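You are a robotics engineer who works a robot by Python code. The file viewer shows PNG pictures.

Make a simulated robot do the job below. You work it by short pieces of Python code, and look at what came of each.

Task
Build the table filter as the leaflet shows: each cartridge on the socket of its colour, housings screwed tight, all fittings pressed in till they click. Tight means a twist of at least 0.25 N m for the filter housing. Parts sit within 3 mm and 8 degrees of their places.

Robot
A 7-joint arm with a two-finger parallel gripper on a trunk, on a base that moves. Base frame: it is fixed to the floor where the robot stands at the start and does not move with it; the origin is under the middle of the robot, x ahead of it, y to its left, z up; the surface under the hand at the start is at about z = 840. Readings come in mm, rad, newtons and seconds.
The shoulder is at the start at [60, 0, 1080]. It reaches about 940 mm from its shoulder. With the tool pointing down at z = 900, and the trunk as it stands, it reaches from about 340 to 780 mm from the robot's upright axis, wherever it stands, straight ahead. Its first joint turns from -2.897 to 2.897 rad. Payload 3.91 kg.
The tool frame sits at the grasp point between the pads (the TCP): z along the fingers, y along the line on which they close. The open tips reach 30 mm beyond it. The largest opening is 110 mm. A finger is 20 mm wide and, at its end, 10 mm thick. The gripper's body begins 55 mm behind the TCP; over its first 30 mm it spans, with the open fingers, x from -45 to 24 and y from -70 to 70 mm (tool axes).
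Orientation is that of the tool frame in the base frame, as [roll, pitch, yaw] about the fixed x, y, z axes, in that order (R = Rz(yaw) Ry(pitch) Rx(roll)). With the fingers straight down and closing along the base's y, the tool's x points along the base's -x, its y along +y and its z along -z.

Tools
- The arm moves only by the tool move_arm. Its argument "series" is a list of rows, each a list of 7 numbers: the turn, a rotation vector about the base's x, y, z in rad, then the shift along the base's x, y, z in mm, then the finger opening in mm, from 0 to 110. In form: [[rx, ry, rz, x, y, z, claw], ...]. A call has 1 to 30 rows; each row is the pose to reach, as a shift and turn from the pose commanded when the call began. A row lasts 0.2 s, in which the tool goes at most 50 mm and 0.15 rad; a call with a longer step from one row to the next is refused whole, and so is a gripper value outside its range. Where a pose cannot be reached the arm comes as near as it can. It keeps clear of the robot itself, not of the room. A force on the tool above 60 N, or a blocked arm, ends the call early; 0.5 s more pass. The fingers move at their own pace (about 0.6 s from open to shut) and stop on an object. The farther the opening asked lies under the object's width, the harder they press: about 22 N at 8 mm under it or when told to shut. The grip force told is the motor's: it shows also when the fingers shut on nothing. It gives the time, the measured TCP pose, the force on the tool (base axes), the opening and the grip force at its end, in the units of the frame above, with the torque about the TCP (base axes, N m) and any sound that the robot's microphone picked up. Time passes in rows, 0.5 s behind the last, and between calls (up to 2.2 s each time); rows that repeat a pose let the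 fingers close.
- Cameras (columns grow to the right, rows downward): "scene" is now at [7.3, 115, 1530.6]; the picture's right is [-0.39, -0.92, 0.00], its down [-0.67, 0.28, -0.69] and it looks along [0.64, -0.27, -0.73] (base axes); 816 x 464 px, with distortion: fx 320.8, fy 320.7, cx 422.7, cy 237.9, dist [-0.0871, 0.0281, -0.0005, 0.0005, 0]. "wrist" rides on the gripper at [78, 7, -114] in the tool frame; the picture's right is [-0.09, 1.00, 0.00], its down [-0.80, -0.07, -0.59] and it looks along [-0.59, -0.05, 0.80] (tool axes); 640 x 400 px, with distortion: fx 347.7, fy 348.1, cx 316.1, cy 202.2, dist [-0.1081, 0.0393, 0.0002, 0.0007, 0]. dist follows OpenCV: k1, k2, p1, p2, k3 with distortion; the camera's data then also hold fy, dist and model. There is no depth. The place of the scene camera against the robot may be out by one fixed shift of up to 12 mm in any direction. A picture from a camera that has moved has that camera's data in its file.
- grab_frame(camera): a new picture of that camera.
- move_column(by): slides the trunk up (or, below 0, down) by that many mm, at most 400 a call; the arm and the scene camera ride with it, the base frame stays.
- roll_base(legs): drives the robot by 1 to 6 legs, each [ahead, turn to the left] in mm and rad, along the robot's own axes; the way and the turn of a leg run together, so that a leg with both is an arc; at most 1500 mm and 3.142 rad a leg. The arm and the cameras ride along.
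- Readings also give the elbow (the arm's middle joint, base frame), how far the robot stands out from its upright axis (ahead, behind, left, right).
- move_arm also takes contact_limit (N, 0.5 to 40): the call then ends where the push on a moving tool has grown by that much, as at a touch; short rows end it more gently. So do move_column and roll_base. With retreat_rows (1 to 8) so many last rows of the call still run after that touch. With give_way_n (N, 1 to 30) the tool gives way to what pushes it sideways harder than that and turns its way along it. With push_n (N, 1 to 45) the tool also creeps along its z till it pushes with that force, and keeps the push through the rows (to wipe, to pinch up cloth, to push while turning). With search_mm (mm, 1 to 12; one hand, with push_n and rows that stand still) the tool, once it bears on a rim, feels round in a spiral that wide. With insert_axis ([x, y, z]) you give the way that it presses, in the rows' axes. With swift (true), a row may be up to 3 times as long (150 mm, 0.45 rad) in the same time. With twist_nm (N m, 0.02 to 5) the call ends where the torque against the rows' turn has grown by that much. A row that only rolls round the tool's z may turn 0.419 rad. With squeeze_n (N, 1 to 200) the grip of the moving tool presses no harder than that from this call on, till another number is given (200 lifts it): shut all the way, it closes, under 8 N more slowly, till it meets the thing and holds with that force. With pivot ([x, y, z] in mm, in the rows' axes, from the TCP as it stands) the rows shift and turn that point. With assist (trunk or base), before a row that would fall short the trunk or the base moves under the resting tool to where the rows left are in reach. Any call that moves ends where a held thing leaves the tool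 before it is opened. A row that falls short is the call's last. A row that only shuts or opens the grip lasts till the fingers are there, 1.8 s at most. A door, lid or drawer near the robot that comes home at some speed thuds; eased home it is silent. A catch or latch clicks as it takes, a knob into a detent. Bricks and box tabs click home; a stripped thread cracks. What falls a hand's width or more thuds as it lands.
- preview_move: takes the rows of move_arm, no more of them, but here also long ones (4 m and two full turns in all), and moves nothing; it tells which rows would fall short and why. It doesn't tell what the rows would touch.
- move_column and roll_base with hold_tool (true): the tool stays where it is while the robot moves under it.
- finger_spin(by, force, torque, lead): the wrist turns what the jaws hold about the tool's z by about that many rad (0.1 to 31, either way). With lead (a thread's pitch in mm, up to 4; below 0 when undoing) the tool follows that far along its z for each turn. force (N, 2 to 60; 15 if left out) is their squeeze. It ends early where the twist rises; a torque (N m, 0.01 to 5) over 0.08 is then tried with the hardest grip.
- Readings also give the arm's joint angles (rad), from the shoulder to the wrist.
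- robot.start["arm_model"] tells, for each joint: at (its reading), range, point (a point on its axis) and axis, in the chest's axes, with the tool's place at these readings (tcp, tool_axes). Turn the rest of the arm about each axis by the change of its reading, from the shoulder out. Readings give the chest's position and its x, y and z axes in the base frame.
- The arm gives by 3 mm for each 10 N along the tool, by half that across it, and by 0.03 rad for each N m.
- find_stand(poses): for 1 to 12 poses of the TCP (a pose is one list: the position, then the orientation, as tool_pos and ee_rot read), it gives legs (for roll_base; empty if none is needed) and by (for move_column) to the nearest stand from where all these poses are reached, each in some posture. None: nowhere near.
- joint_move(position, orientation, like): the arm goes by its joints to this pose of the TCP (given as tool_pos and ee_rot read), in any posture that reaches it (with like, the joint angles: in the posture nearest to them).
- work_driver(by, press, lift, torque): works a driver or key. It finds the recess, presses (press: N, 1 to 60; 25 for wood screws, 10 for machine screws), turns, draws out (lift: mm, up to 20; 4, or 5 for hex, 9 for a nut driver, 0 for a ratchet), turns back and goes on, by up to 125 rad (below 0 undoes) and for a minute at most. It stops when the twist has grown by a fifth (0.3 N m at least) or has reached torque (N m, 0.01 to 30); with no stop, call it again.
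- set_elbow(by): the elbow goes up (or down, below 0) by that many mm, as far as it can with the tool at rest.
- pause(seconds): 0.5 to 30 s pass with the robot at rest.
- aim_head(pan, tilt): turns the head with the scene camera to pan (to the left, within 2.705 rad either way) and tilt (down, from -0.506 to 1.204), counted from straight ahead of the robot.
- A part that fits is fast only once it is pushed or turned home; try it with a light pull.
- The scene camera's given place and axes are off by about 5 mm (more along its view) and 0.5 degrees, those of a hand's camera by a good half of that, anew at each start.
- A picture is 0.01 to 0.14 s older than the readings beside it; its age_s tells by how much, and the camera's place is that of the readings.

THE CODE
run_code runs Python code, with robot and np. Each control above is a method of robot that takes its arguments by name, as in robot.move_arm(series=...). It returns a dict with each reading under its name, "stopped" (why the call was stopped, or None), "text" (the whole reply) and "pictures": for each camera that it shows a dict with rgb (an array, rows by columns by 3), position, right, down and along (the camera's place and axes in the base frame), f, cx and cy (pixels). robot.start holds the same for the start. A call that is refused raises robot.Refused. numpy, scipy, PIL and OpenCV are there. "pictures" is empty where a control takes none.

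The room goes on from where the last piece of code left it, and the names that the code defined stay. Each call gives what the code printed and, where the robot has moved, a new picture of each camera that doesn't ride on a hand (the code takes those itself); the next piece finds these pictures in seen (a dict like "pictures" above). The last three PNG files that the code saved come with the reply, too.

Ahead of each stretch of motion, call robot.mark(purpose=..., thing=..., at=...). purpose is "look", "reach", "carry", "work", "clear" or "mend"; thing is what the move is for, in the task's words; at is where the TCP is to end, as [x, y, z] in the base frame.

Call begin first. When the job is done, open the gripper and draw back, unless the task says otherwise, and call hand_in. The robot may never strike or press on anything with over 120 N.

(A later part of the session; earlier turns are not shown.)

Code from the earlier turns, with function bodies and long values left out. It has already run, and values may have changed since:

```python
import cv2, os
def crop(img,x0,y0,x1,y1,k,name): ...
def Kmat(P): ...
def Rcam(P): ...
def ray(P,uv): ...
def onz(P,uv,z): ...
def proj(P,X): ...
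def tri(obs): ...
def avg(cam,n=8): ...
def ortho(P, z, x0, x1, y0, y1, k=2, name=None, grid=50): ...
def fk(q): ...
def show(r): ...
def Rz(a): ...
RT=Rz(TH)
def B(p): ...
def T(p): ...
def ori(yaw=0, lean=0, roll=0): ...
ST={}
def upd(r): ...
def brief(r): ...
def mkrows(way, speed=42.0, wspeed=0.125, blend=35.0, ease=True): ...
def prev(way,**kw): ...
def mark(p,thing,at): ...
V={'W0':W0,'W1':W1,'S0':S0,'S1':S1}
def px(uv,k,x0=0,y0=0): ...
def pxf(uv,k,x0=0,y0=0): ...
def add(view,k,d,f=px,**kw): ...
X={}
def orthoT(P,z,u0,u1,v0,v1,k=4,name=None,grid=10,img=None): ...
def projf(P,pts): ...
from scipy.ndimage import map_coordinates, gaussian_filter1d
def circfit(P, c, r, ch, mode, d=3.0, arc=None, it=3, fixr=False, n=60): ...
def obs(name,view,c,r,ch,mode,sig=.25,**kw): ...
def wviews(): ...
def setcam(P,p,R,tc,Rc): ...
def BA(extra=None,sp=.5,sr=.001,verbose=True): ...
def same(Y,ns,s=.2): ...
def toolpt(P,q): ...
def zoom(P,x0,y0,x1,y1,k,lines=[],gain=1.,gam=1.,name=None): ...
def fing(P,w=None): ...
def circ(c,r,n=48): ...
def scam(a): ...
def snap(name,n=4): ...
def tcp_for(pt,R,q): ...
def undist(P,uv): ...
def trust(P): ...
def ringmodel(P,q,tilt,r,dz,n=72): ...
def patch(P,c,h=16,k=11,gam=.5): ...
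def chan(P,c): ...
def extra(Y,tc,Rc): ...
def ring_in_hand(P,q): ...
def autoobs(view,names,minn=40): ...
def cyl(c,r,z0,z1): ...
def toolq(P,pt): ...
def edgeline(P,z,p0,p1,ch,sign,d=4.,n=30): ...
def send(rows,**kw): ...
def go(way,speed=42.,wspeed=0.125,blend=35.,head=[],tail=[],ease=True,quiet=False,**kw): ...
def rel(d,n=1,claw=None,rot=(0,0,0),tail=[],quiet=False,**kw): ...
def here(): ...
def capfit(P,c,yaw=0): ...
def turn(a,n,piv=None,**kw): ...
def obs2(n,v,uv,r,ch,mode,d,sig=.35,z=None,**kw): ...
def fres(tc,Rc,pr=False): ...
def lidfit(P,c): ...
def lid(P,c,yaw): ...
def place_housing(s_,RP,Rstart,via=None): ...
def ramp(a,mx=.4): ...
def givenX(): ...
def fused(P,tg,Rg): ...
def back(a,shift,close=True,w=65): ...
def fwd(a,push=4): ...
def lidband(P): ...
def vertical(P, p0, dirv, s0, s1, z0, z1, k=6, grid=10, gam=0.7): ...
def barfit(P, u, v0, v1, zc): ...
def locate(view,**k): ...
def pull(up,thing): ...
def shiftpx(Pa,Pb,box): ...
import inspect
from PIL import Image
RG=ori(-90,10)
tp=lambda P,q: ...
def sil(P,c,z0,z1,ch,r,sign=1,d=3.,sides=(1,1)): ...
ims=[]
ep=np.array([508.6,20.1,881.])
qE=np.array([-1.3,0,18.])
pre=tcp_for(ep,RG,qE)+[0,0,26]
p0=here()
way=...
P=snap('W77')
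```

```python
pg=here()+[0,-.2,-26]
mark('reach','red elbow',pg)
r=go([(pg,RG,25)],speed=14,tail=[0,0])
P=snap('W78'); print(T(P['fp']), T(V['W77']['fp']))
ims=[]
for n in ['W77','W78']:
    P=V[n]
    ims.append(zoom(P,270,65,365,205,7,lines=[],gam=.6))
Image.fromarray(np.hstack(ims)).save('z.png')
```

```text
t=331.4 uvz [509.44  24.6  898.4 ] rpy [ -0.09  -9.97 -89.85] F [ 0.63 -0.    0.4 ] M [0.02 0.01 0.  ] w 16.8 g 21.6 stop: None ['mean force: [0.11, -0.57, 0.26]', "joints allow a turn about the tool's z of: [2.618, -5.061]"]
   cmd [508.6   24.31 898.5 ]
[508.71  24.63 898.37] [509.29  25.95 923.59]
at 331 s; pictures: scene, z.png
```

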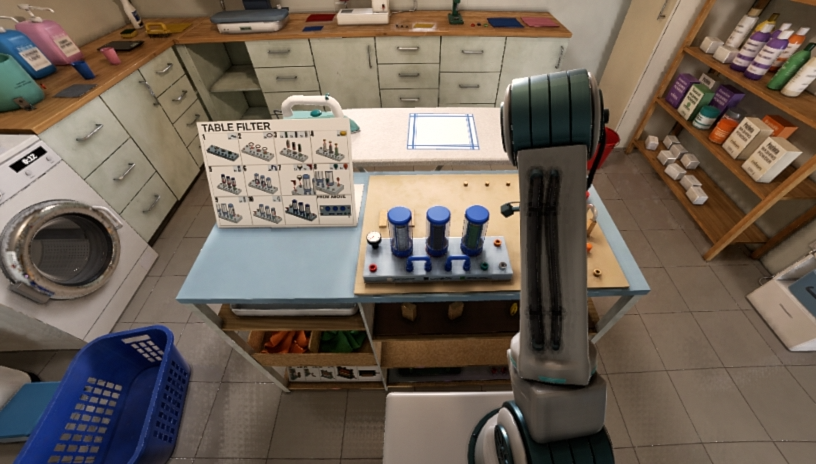

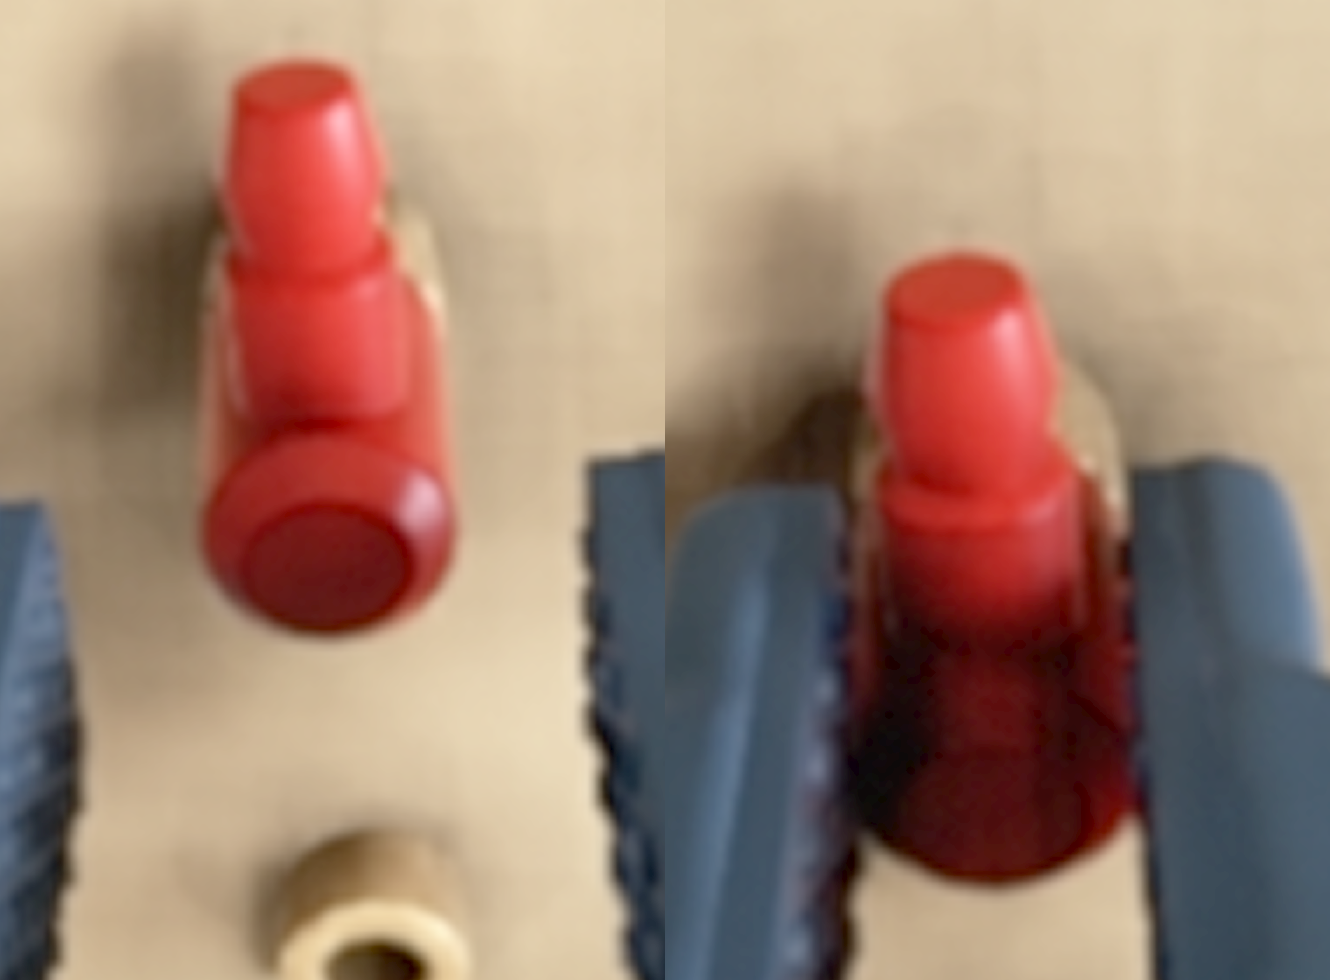

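```python
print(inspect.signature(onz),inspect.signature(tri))
for n,tip,top in [('W77',(312.1,76.7),(316.6,145.7)),('W78',(311.4,106.1),None)]:
    P=V[n]
    print(n,'tip',onz(P,tip,880.5), 'top',onz(P,top,890.7) if top else None)
    print(circfit(P,[508.9,20.1,887.7],8.5,'G','up',d=2,arc=(215,325),fixr=True))
print(circfit(V['W63'],[508.9,20.1,890.7],5.6,'G','down',d=2))
for n in ['W0','W1','W2','W43','W63','W68','W71','W77','W78']:
    pass
ims=[zoom(V[n],*(projf(V[n],B([508.7,28,878]))[0]+[-45,-45]),*(projf(V[n],B([508.7,28,878]))[0]+[45,45]),5,lines=cyl((508.7,20.1),8.5,861.5,887.7)+[circ([508.7,20.1,890.7],5.6),np.array([B([508.7,20.1,880.5]),B([508.7+.3,50.1,880.5])])],gam=.7)[:448,:448] for n in ['W1','W43','W45','W63','W68','W71','W77','W78']]
Image.fromarray(np.vstack([np.hstack(ims[:4]),np.hstack(ims[4:])])).save('z.png')
```

```text
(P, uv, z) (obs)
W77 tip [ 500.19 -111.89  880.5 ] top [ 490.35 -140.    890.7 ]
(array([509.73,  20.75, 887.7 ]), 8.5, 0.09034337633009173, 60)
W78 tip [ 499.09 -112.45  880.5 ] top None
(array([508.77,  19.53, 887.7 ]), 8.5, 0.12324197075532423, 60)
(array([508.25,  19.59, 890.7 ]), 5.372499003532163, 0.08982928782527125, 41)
at 331 s; pictures: z.png
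```

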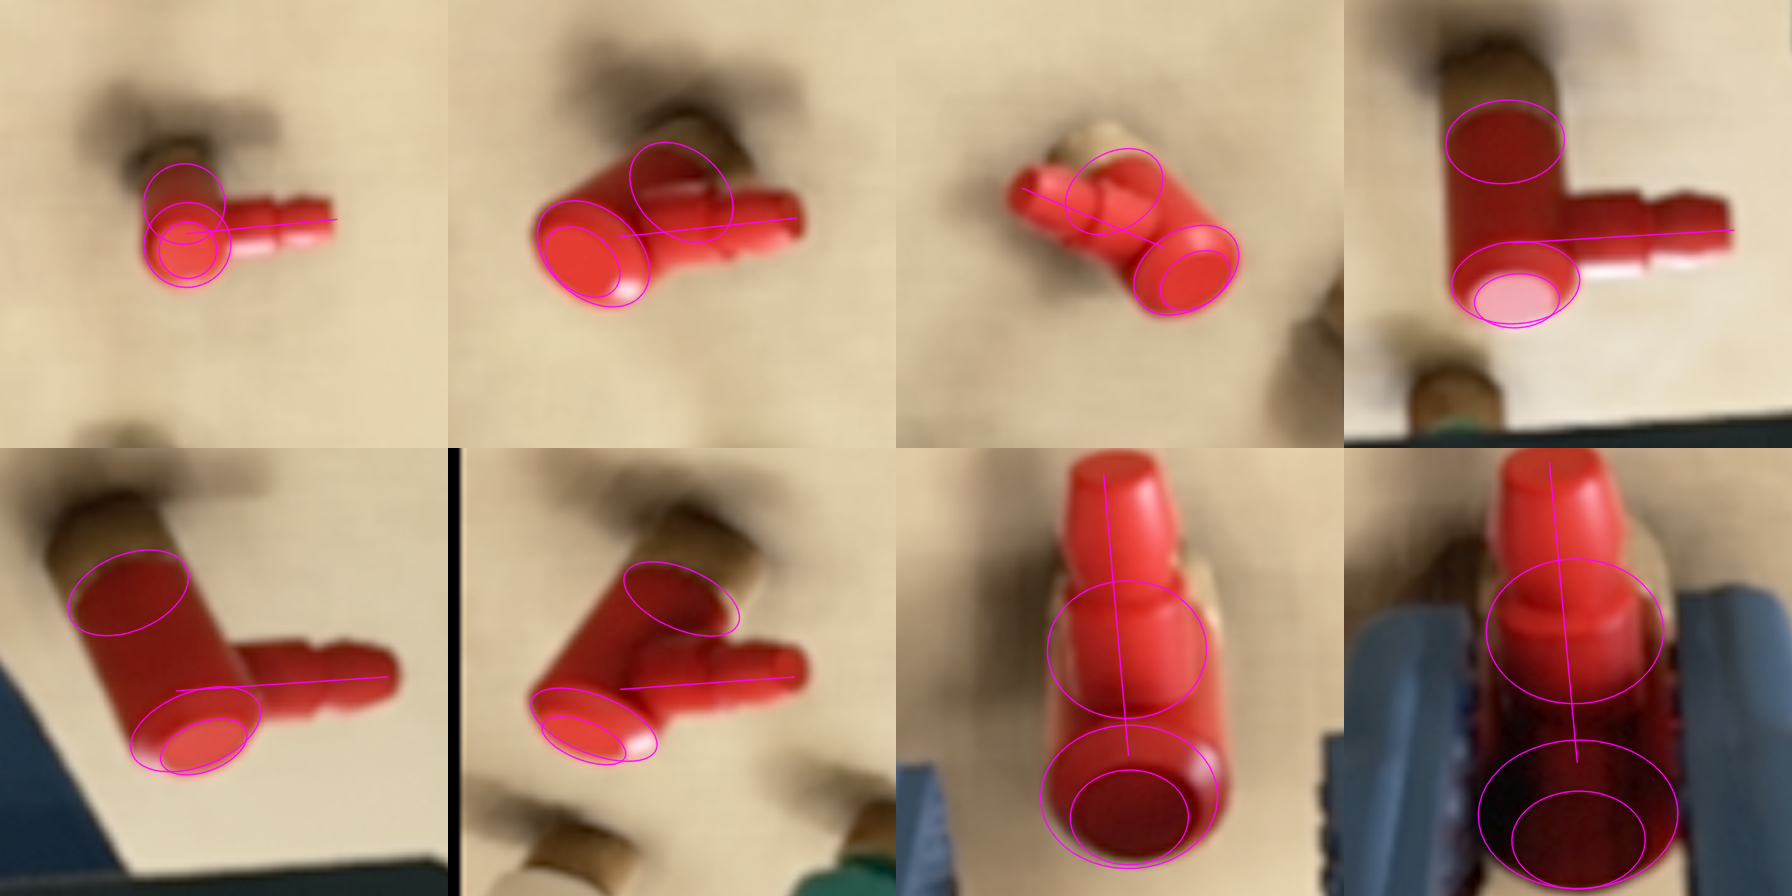

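```python
qEb=toolq(V['W78'],np.array([508.8,19.8,861.5])); qEs=toolq(V['W78'],np.array([508.8,19.8,887.7])); print(qEb)
RE=ori(-90,10)
hv=tcp_for([*X['pR'][:2],892.1+10+7],RE,qEb); print(hv)
p0=here()
way=[(p0+[0,0,55],RG,0,30),(np.array([436,120,996.]),RE,0,55),(np.array([436,350,996.]),RE,0,50),(np.array([hv[0],hv[1]+1,992.]),RE,0,26),(hv,RE,0)]
prev(way)
mark('carry','red elbow',hv)
r=go(way,speed=42)
P=snap('W79')
zoom(P,0,0,640,400,2,lines=[circ(X['pR'],5),circ(X['pR'],9.2),circ(tp(P,qEs),8.5)],name='w79.png',gam=.7);
```

```text
[ 1.61  0.13 37.15]
[446.64 456.26 945.96]
16 every row is in reach
t=335.1 uvz [446.23 455.55 944.4 ] rpy [ -0.09  -9.97 -89.85] F [ 0.57 -0.44  0.8 ] M [ 0.01 -0.03 -0.02] w 16.8 g 22.1 stop: None ["joints allow a turn about the tool's z of: [1.745, -6.109]"]
   cmd [446.64 456.26 945.96]
at 335 s; pictures: scene, w79.png
```

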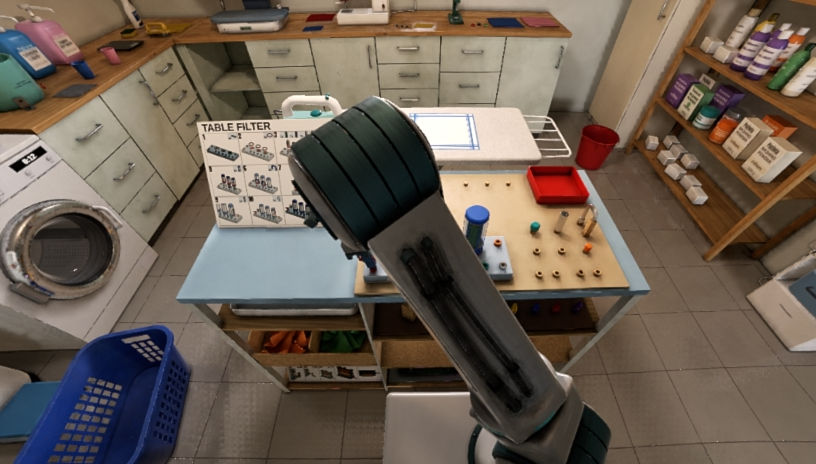

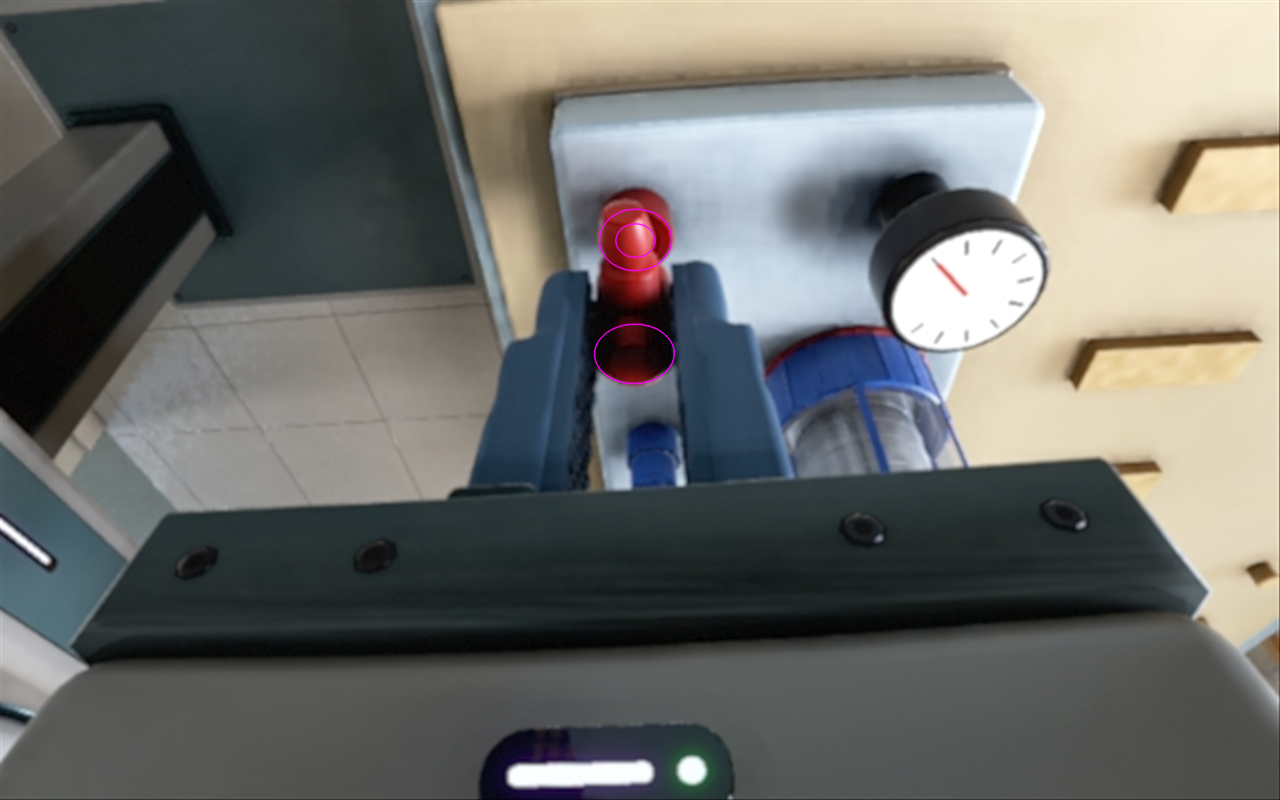

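```python
for n in ['W75','W76','W79']:
    P=V[n]
    arc=(10,120) if n!='W79' else (20,160)
    print(n,circfit(P,[446.5,452,882],9.5,'G','up',d=2,arc=arc,fixr=True)[:3], circfit(P,[446.5,452,882],9.5,'red','down',d=2,arc=arc,fixr=True)[:3])
P=V['W79']; print('fp',T(P['fp']),'bottom',tp(P,qEb),'shoulder',tp(P,qEs),circfit(P,tp(P,qEs),8.5,'G','up',d=2,arc=(215,325),fixr=True))
print('gauge',circfit(P,[*X['pK'][:2],920.5],16.7,'lum','down',d=2.5))
print(sil(P,X['pR'],885,890,'G',9.5,sign=-1))
zoom(P,280,80,355,200,8,lines=[circ(X['pR'],5),circ(X['pR']-[0,0,10],9.5),circ(tp(P,qEs),8.5)],name='z.png',gam=.7);
```

```text
W75 (array([446.3 , 452.31, 882.  ]), 9.5, 0.07928580693257149) (array([446.37, 452.04, 882.  ]), 9.5, 0.13524463824204075)
W76 (array([447.97, 452.89, 882.  ]), 9.5, 0.21964974539255183) (array([447.7 , 452.61, 882.  ]), 9.5, 0.06264525293137634)
W79 (array([447.05, 451.53, 882.  ]), 9.5, 0.07936236506193789) (array([447.45, 451.05, 882.  ]), 9.5, 0.2344867462326302)
fp [445.83 455.11 944.72] bottom [445.92 450.29 907.85] shoulder [445.92 450.28 934.05] (array([445.61, 450.14, 934.05]), 8.5, 0.26317089517128345, 60)
gauge (array([521.63, 450.14, 920.5 ]), 16.81841946471466, 0.05388607924847168, 60)
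(array([ 1.  , -0.06]), 0.4041286426144808, 8.919010006324665)
at 335 s; pictures: z.png
```

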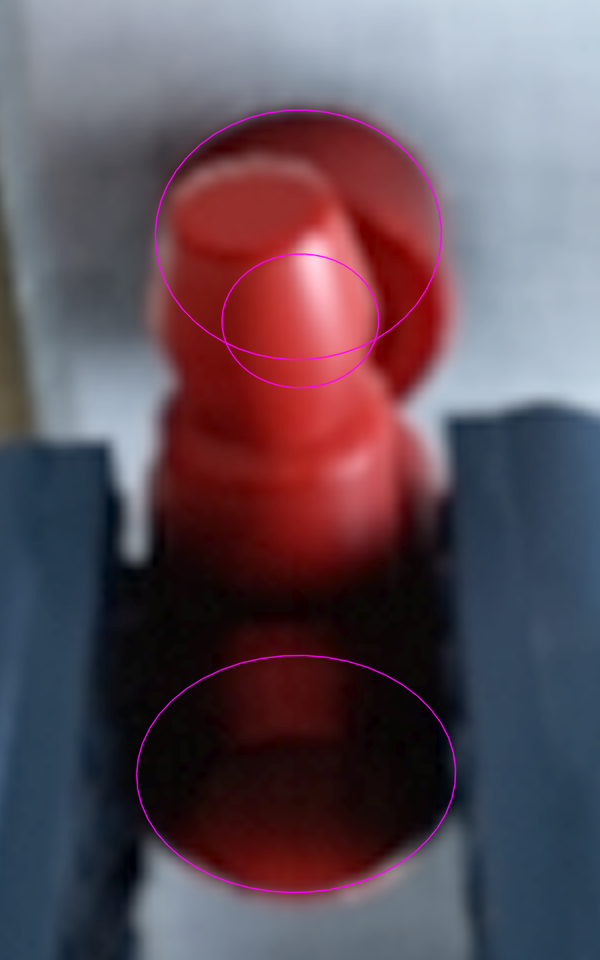

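```python
p=here()+[.2,.3,-13.3]
mark('carry','red elbow',p)
r=go([(here()+[.2,.3,-4],RE,0,2),(p,RE,0)],speed=3,contact_limit=5,tail=[0])
P=snap('W80')
print('shoulder',tp(P,qEs),circfit(P,tp(P,qEs),8.5,'G','up',d=2,arc=(215,325),fixr=True))
print('gauge',circfit(P,[*X['pK'][:2],920.5],16.7,'lum','down',d=2.5))
zoom(P,200,60,440,260,4,name='z.png',gam=.7);
```

```text
t=336.8 uvz [446.48 457.01 932.5 ] rpy [  0.03  -9.97 -89.85] F [0.06 0.13 0.2 ] M [ 0.05 -0.07  0.02] w 16.8 g 22.1 stop: None ["joints allow a turn about the tool's z of: [1.745, -6.109]"]
   cmd [446.84 456.56 932.66]
shoulder [446.2  452.13 921.61] (array([446.15, 451.81, 921.61]), 8.5, 0.12889814063143595, 60)
gauge (array([520.74, 451.73, 920.5 ]), 16.679743726148924, 0.07012721769114004, 60)
at 337 s; pictures: scene, z.png
```

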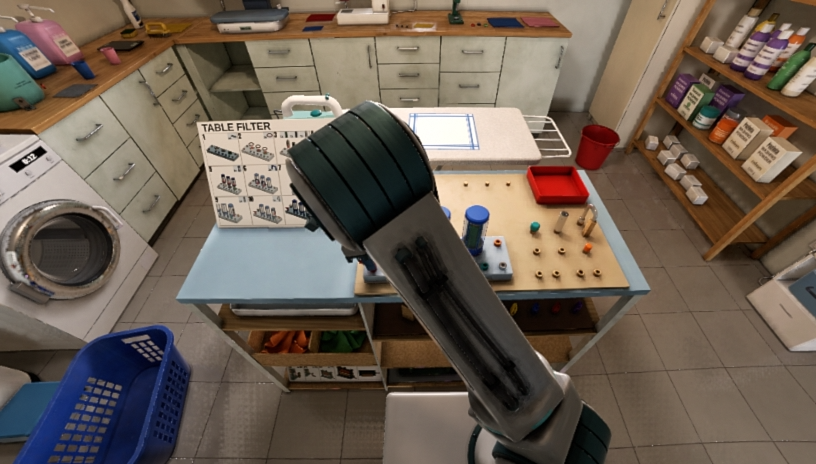

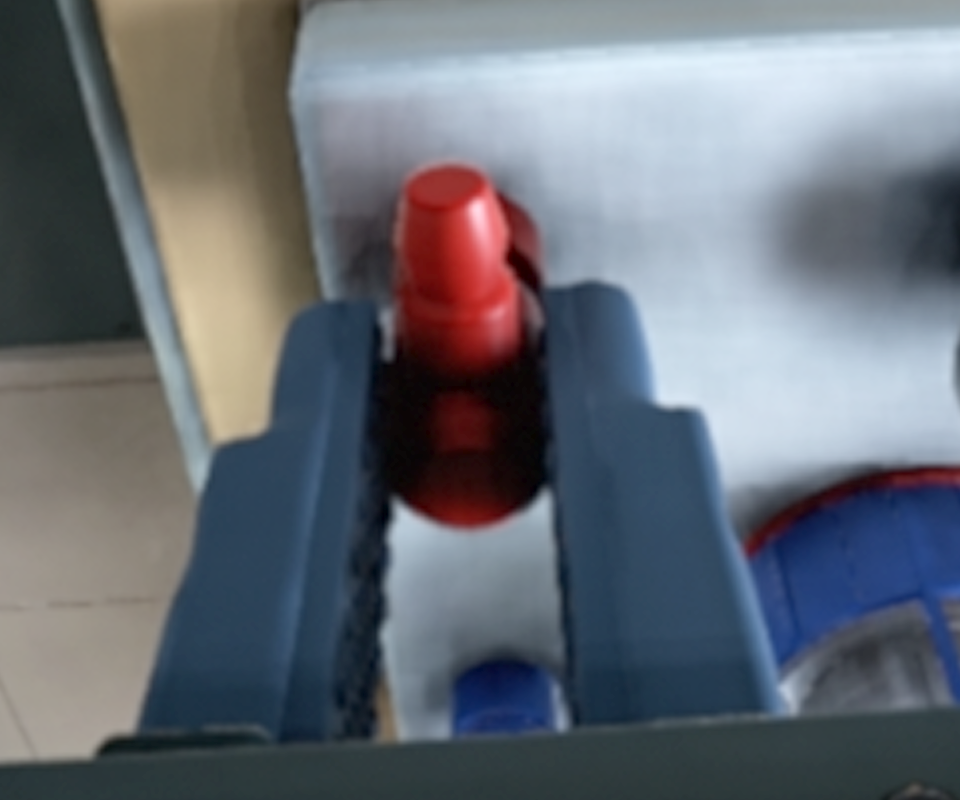

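```python
mark('work','red elbow',here()+[0,0,-9])
r=rel([0,0,-9],5,tail=[0])
if 'snap' in r['text']: print(pull(7.4,'red elbow'))
```

```text
t=338.1 uvz [447.56 456.62 928.3 ] rpy [  0.03  -9.97 -89.85] F [ 0.16  1.42 10.9 ] M [-0.05  0.03 -0.03] w 16.8 g 21.9 stop: None ["joints allow a turn about the tool's z of: [1.745, -5.934]", 'heard: snap']
   cmd [446.84 456.56 923.66]
t=339.0 uvz [447.65 456.65 928.4 ] rpy [ -0.09  -9.97 -89.85] F [ 1.04  0.35 -7.9 ] M [ 0.06 -0.04 -0.03] w 16.8 g 21.9 stop: None ["joints allow a turn about the tool's z of: [1.745, -5.934]"]
   cmd [446.84 456.56 931.06]
-7.9
at 339 s; pictures: scene
```

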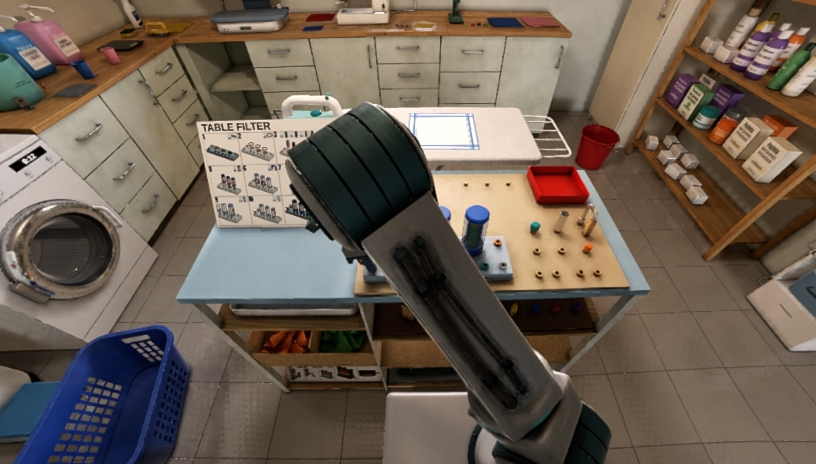

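```python
rows=[]
for nm,c,ns in [('teal',(583,8),['W1','W2','W43','W45','W47','W71','W77']),('orange',(505,-119),['W0','W1','W38','W63','W68','W73','W74'])]:
    ims=[]
    for n in ns:
        P=V[n]; cp=T(P['position']); d=np.array(c)-cp[:2]; d/=np.linalg.norm(d); s=np.array([-d[1],d[0]])
        im=vertical(P,np.array(c),s,-22,22,840,900,k=6); cv2.putText(im,n,(5,350),0,.6,(0,255,255),2); ims.append(im)
        print(nm,n,cp.round(0),'elev',np.degrees(np.arctan2(cp[2]-875,np.linalg.norm(np.array(c)-cp[:2]))).round(0),s.round(2))
    rows.append(np.hstack(ims))
Image.fromarray(np.vstack(rows)).save('parts.png')
```

```text
teal W1 [ 396.   22. 1223.] elev 62.0 [0.08 1.  ]
teal W2 [ 433.  278. 1199.] elev 46.0 [0.87 0.49]
teal W43 [ 430.  207. 1129.] elev 45.0 [0.79 0.61]
teal W45 [ 581.  228. 1122.] elev 48.0 [1.   0.01]
teal W47 [ 433.  184. 1109.] elev 45.0 [0.76 0.65]
teal W71 [ 341.  251. 1048.] elev 27.0 [0.71 0.71]
teal W77 [ 516.  121. 1023.] elev 48.0 [0.86 0.51]
orange W0 [ 336.  -53. 1223.] elev 62.0 [0.37 0.93]
orange W1 [ 396.   22. 1223.] elev 63.0 [0.79 0.61]
orange W38 [ 381. -106.  996.] elev 44.0 [0.1  0.99]
orange W63 [ 331.   18. 1036.] elev 36.0 [0.62 0.79]
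orange W68 [ 330.  -91. 1036.] elev 42.0 [0.16 0.99]
orange W73 [ 514.   51. 1025.] elev 41.0 [ 1.   -0.05]
orange W74 [ 515.   51. 1004.] elev 37.0 [ 1.   -0.06]
at 339 s; pictures: parts.png
```

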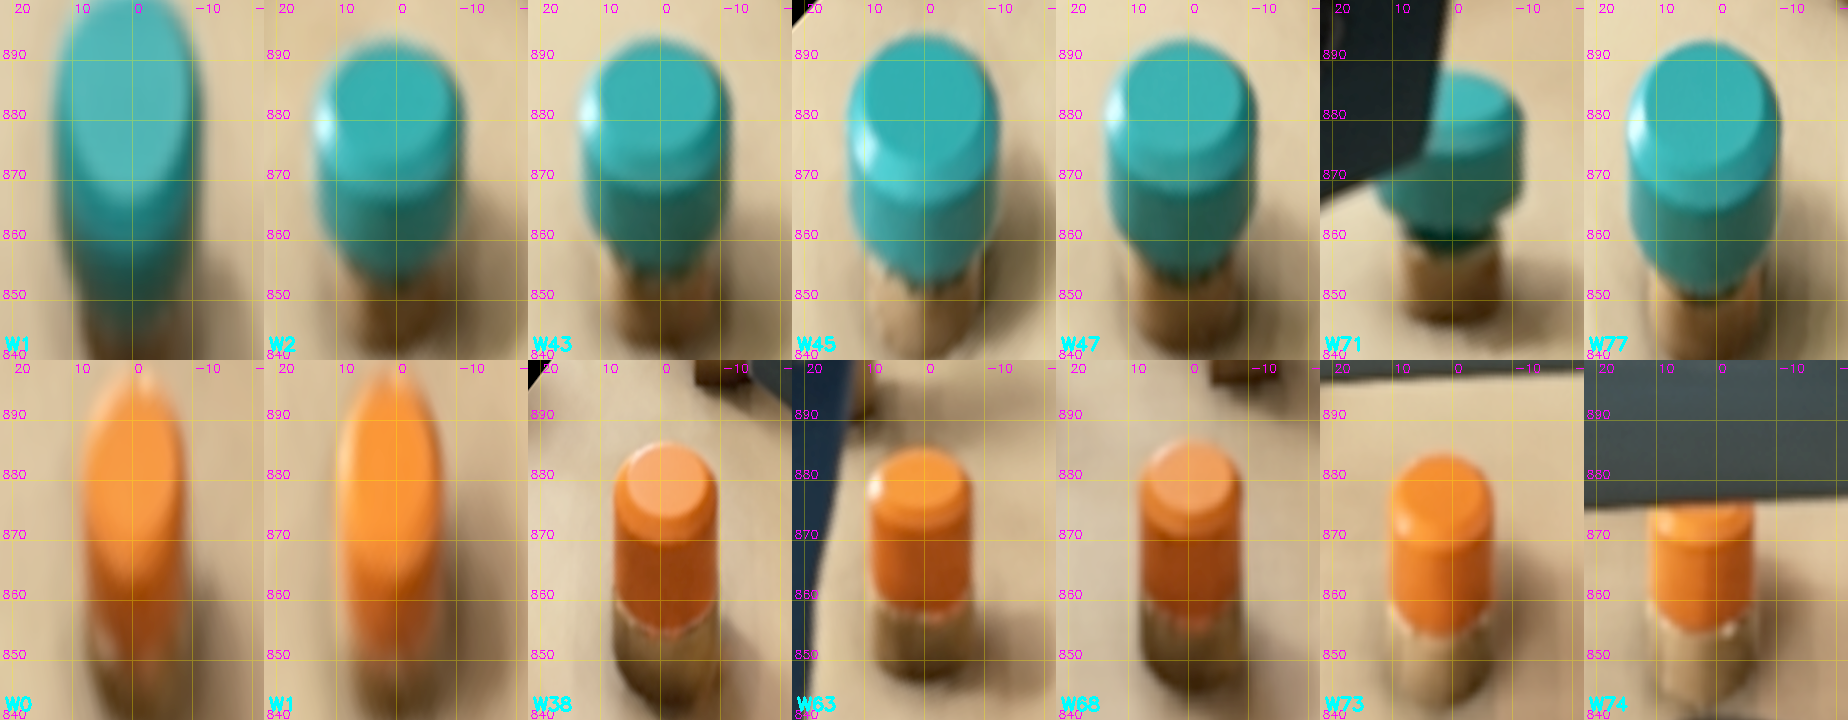

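```python
RK=ori(0,14)
kp=np.array([584.2,8.5,874.5]); qK=np.array([-1.3,0,22.])
pre=tcp_for(kp,RK,qK)+[0,0,24]; print(pre)
p0=here()
way=[(np.array([p0[0]-2,p0[1]+1,992.]),RE,30,28),(np.array([432,370,996.]),ori(-75,11),32,40),(np.array([432,130,992.]),ori(-28,13),36,55),(pre+[-6,4,45],RK,40,30),(pre,RK,40)]
ST['claw']=30; prev(way); ST['claw']=0
mark('reach','teal knob',pre)
r=go(way,head=[30],wspeed=.135)
P=snap('W81'); print(T(P['fp']))
zoom(P,0,0,640,400,2,lines=cyl(kp,12.5,867.5,880)+[circ([*kp[:2],882.5],10)],name='w81.png',gam=.8);
```

```text
[577.62   8.5  919.53]
18 every row is in reach
t=344.1 uvz [577.04   9.36 922.  ] rpy [  0.26 -14.04   0.33] F [ 0.63 -0.32 -0.6 ] M [-0.    0.01  0.06] w 39.7 g 0.0 stop: None ["joints allow a turn about the tool's z of: [4.189, -3.491]"]
   cmd [577.62   8.5  919.53]
[577.31   9.34 921.63]
at 344 s; pictures: scene, w81.png
```

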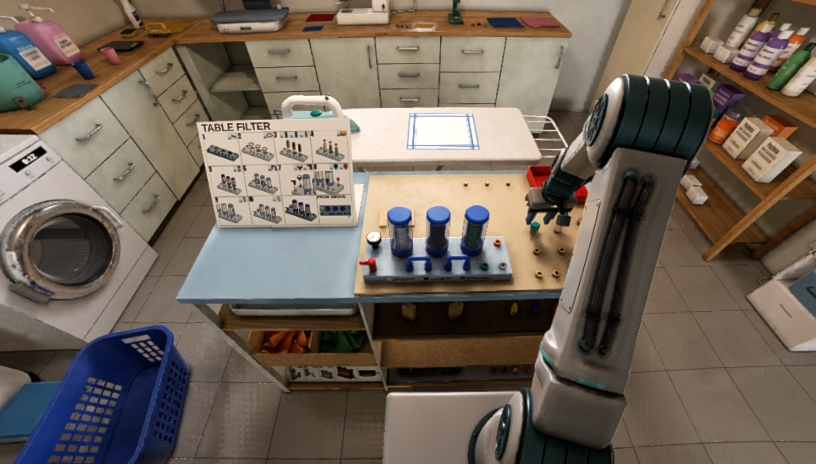

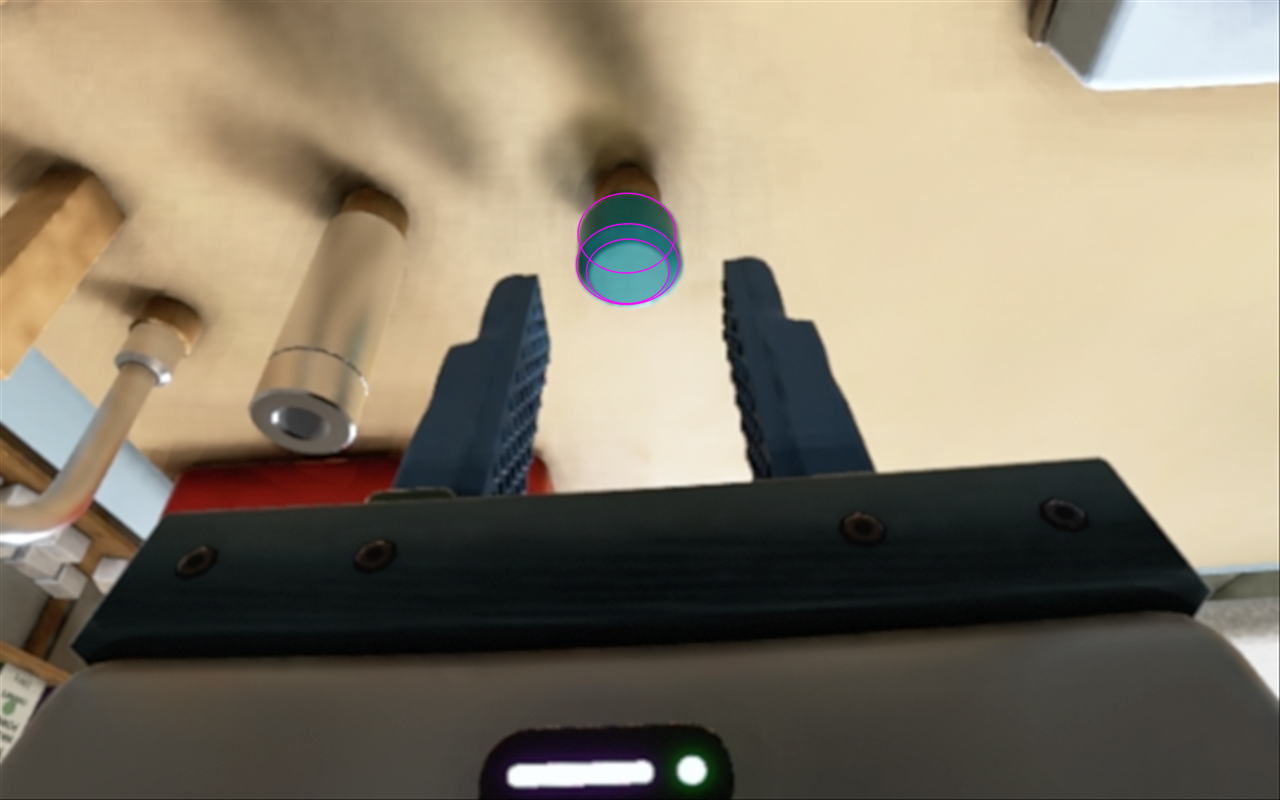

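```python
pg=here()+[0,0.1,-24]
mark('reach','teal knob',pg)
r=go([(pg,RK,33)],speed=14,tail=[0,0])
P=snap('W82'); print(T(P['fp']))
for n in ['W81','W82']:
    print(n,circfit(V[n],[584.4,8.6,882.5],10,'G','down',d=1.5,arc=(100,260)),circfit(V[n],[584.4,8.6,880],12.5,'teal','down',d=1.5,arc=(-50,50),fixr=True),circfit(V[n],[584.4,8.6,867.5],12.5,'teal','down',d=1.5,arc=(120,240),fixr=True))
zoom(P,230,70,410,220,6,lines=cyl(kp,12.5,867.5,880)+[circ([*kp[:2],882.5],10)],name='z.png',gam=.6);
```

```text
t=346.0 uvz [577.36  10.63 896.3 ] rpy [  0.26 -14.04   0.33] F [ 0.6  -0.54  0.3 ] M [0.04 0.01 0.  ] w 24.8 g 22.0 stop: None ['mean force: [-0.3, -0.21, -0.21]', "joints allow a turn about the tool's z of: [4.189, -3.491]"]
   cmd [577.62   8.6  895.53]
[577.79  10.1  895.84]
W81 (array([585.06,   8.81, 882.5 ]), 9.666373393690005, 0.07732266084886583, 60) (array([585.16,   9.06, 880.  ]), 12.5, 0.13979865396839714, 60) (array([584.39,   9.  , 867.5 ]), 12.5, 0.4128661228181179, 60)
W82 (array([586.42,  10.01, 882.5 ]), 10.068064858500664, 0.11693788541385997, 60) (array([586.06,  10.27, 880.  ]), 12.5, 0.1618895670920825, 60) (array([584.78,  10.26, 867.5 ]), 12.5, 0.5949412410867831, 60)
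at 346 s; pictures: scene, z.png
```

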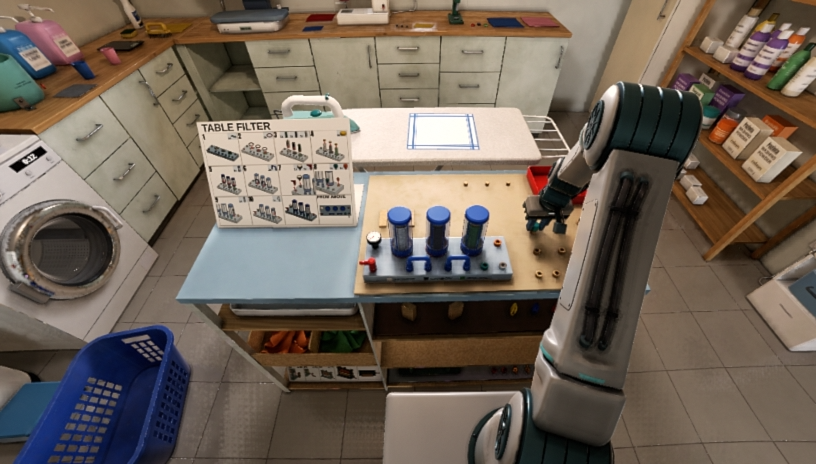

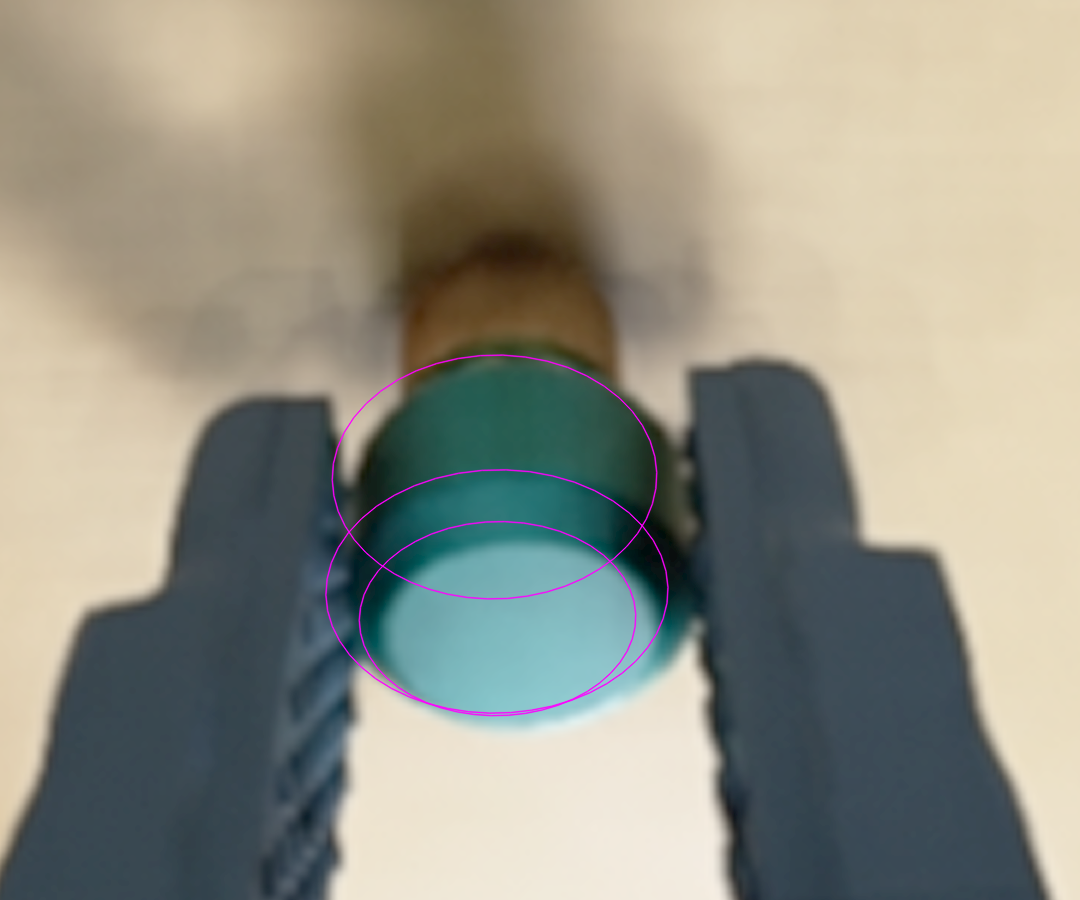

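```python
qKt=toolq(V['W82'],np.array([585.6,10.1,883.1])); print(qKt)
RK2=ori(0,14)
hv=tcp_for([*X['pT'][:2],883.1+30.5+10+7],RK2,qKt); print(hv)
p0=here()
way=[(p0+[0,0,62],RK,0,38),(np.array([445,110,975.]),RK2,0,40),(np.array([hv[0]-1,hv[1],972.]),RK2,0,18),(hv,RK2,0)]
prev(way)
mark('carry','teal knob',hv)
r=go(way,speed=38)
P=snap('W83')
autoobs('W83',['pT','pW','pO'])
zoom(P,0,0,640,400,2,lines=[circ(X['pT'],5),circ(X['pT'],9.2),circ(tp(P,qKt),10)],name='w83.png',gam=.7);
print(T(P['fp']),tp(P,qKt))
```

```text
[-4.49 -0.1  14.25]
[436.36 176.72 943.34]
10 every row is in reach
t=348.8 uvz [436.27 176.72 944.  ] rpy [  0.15 -13.69   0.22] F [-0.95 -0.31  0.5 ] M [-0.01  0.01 -0.03] w 24.5 g 22.1 stop: None ["joints allow a turn about the tool's z of: [4.189, -4.014]"]
   cmd [436.36 176.72 943.34]
pT [-0.43 -0.55] r=5.35 sg=0.32 n=57 
pW [-0.11 -0.62] r=5.46 sg=0.25 n=60 
pO [ 0.48 -1.32] r=5.06 sg=0.53 n=53 REJ
[436.24 176.62 943.85] [443.98 176.58 931.07]
at 349 s; pictures: scene, w83.png
```

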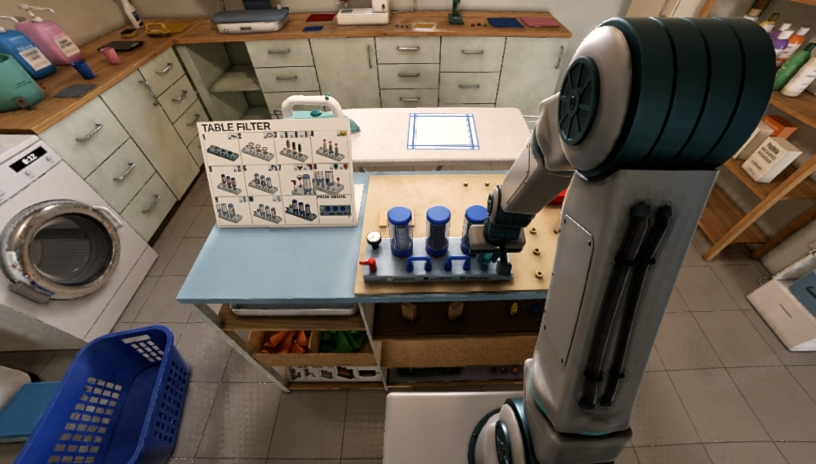

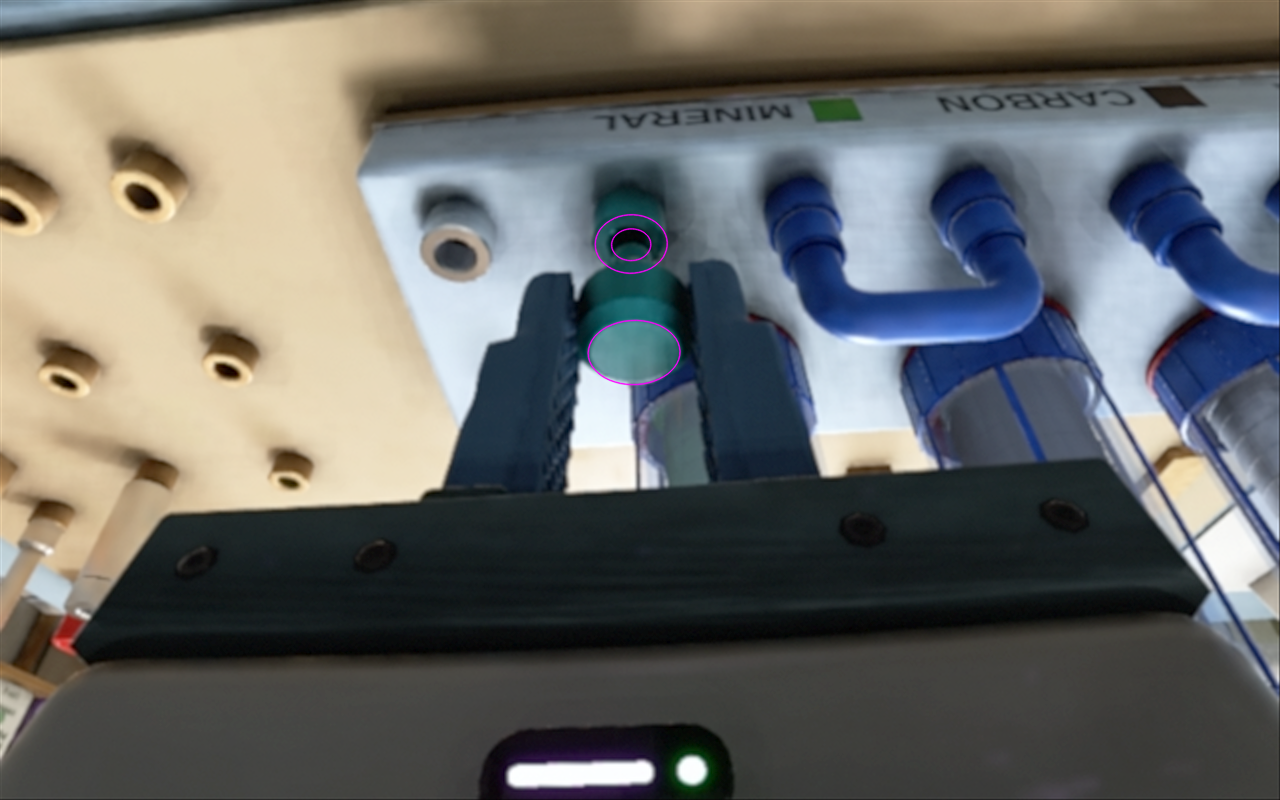

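```python
p=here()+[-.2,-.4,-13.2]
mark('carry','teal knob',p)
r=go([(here()+[-.2,-.4,-4],RK2,0,2),(p,RK2,0)],speed=3,contact_limit=5,tail=[0])
P=snap('W84')
zoom(P,200,60,440,260,4,name='z.png',gam=.6);
```

```text
t=350.6 uvz [435.74 177.39 929.6 ] rpy [  0.09 -14.04   0.22] F [2.25 0.22 1.2 ] M [ 0.01 -0.07 -0.01] w 24.5 g 22.0 stop: None ["joints allow a turn about the tool's z of: [4.189, -4.189]"]
   cmd [436.16 176.32 930.14]
at 351 s; pictures: scene, z.png
```

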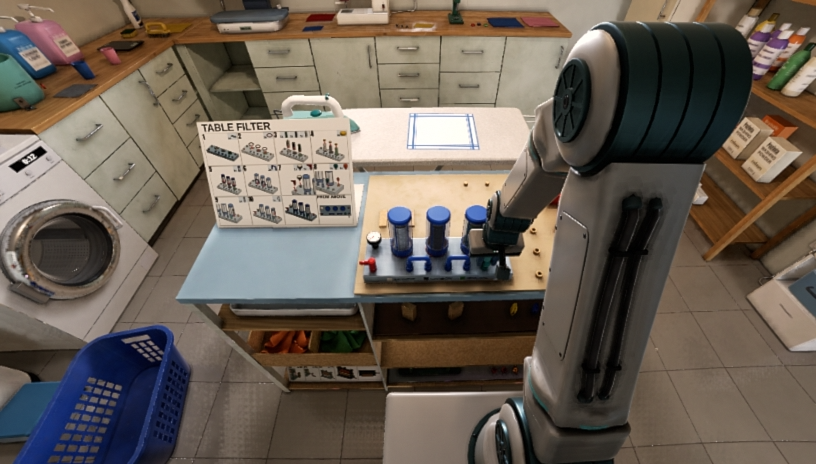

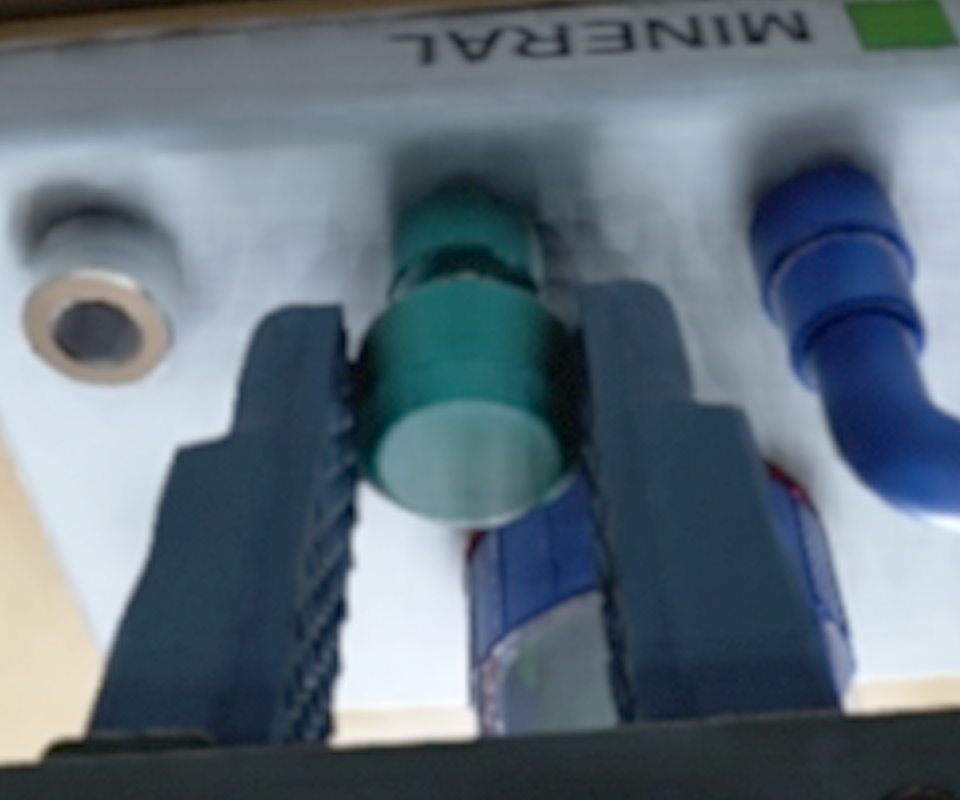

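```python
mark('work','teal knob',here()+[.8,0,-9])
r=rel([.8,0,-9],5,tail=[0])
if 'snap' in r['text']: print(pull(7.2,'teal knob'))
```

```text
t=351.9 uvz [437.22 176.72 925.8 ] rpy [  0.03 -14.04   0.22] F [-1.49  0.04 14.  ] M [-0.04 -0.01  0.04] w 24.5 g 22.3 stop: None ["joints allow a turn about the tool's z of: [4.189, -4.189]", 'heard: snap']
   cmd [436.96 176.32 921.14]
t=352.8 uvz [437.32 176.75 925.9 ] rpy [  0.09 -13.75   0.28] F [ 2.85 -0.32 -9.8 ] M [-0.04 -0.09 -0.01] w 24.5 g 21.4 stop: None ["joints allow a turn about the tool's z of: [4.189, -4.189]"]
   cmd [436.96 176.32 928.34]
-9.8
at 353 s; pictures: scene
```

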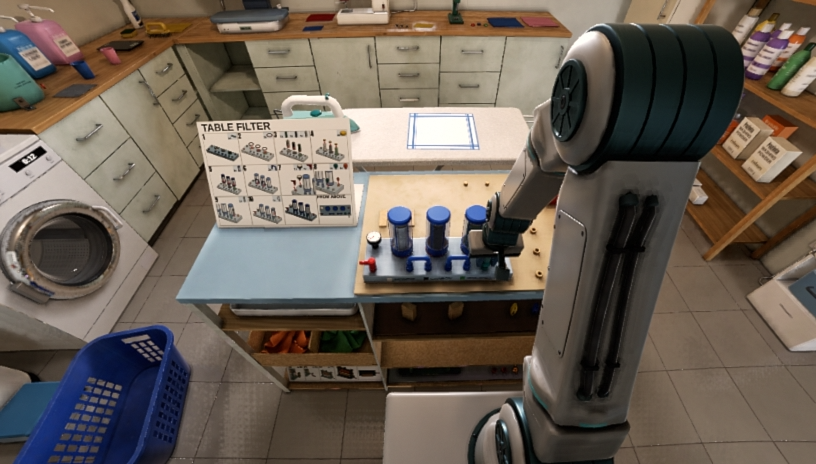

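```python
ims=[]
for n in ['W0','W1','W81','W82','W83','W35','W68','W38']:
    P=V[n]; im=vertical(P,np.array([0,-140.]),np.array([1.,0]),530,630,840,980,k=4.5,gam=.8); cv2.putText(im,n,(5,600),0,.6,(0,255,255),2); ims.append(im); print(n,T(P['position']).round(0))
Image.fromarray(np.vstack([np.hstack(ims[:4]),np.hstack(ims[4:])])).save('parts.png')
S=seen['scene']; im=Image.fromarray(S['rgb']).crop((500,170,640,300)).resize((980,910),Image.LANCZOS); im.save('z.png')
```

```text
W0 [ 336.  -53. 1223.]
W1 [ 396.   22. 1223.]
W81 [ 476.   15. 1014.]
W82 [476.  16. 988.]
W83 [ 335.  183. 1037.]
W35 [580. -17. 997.]
W68 [ 330.  -91. 1036.]
W38 [ 381. -106.  996.]
at 353 s; pictures: parts.png, z.png
```

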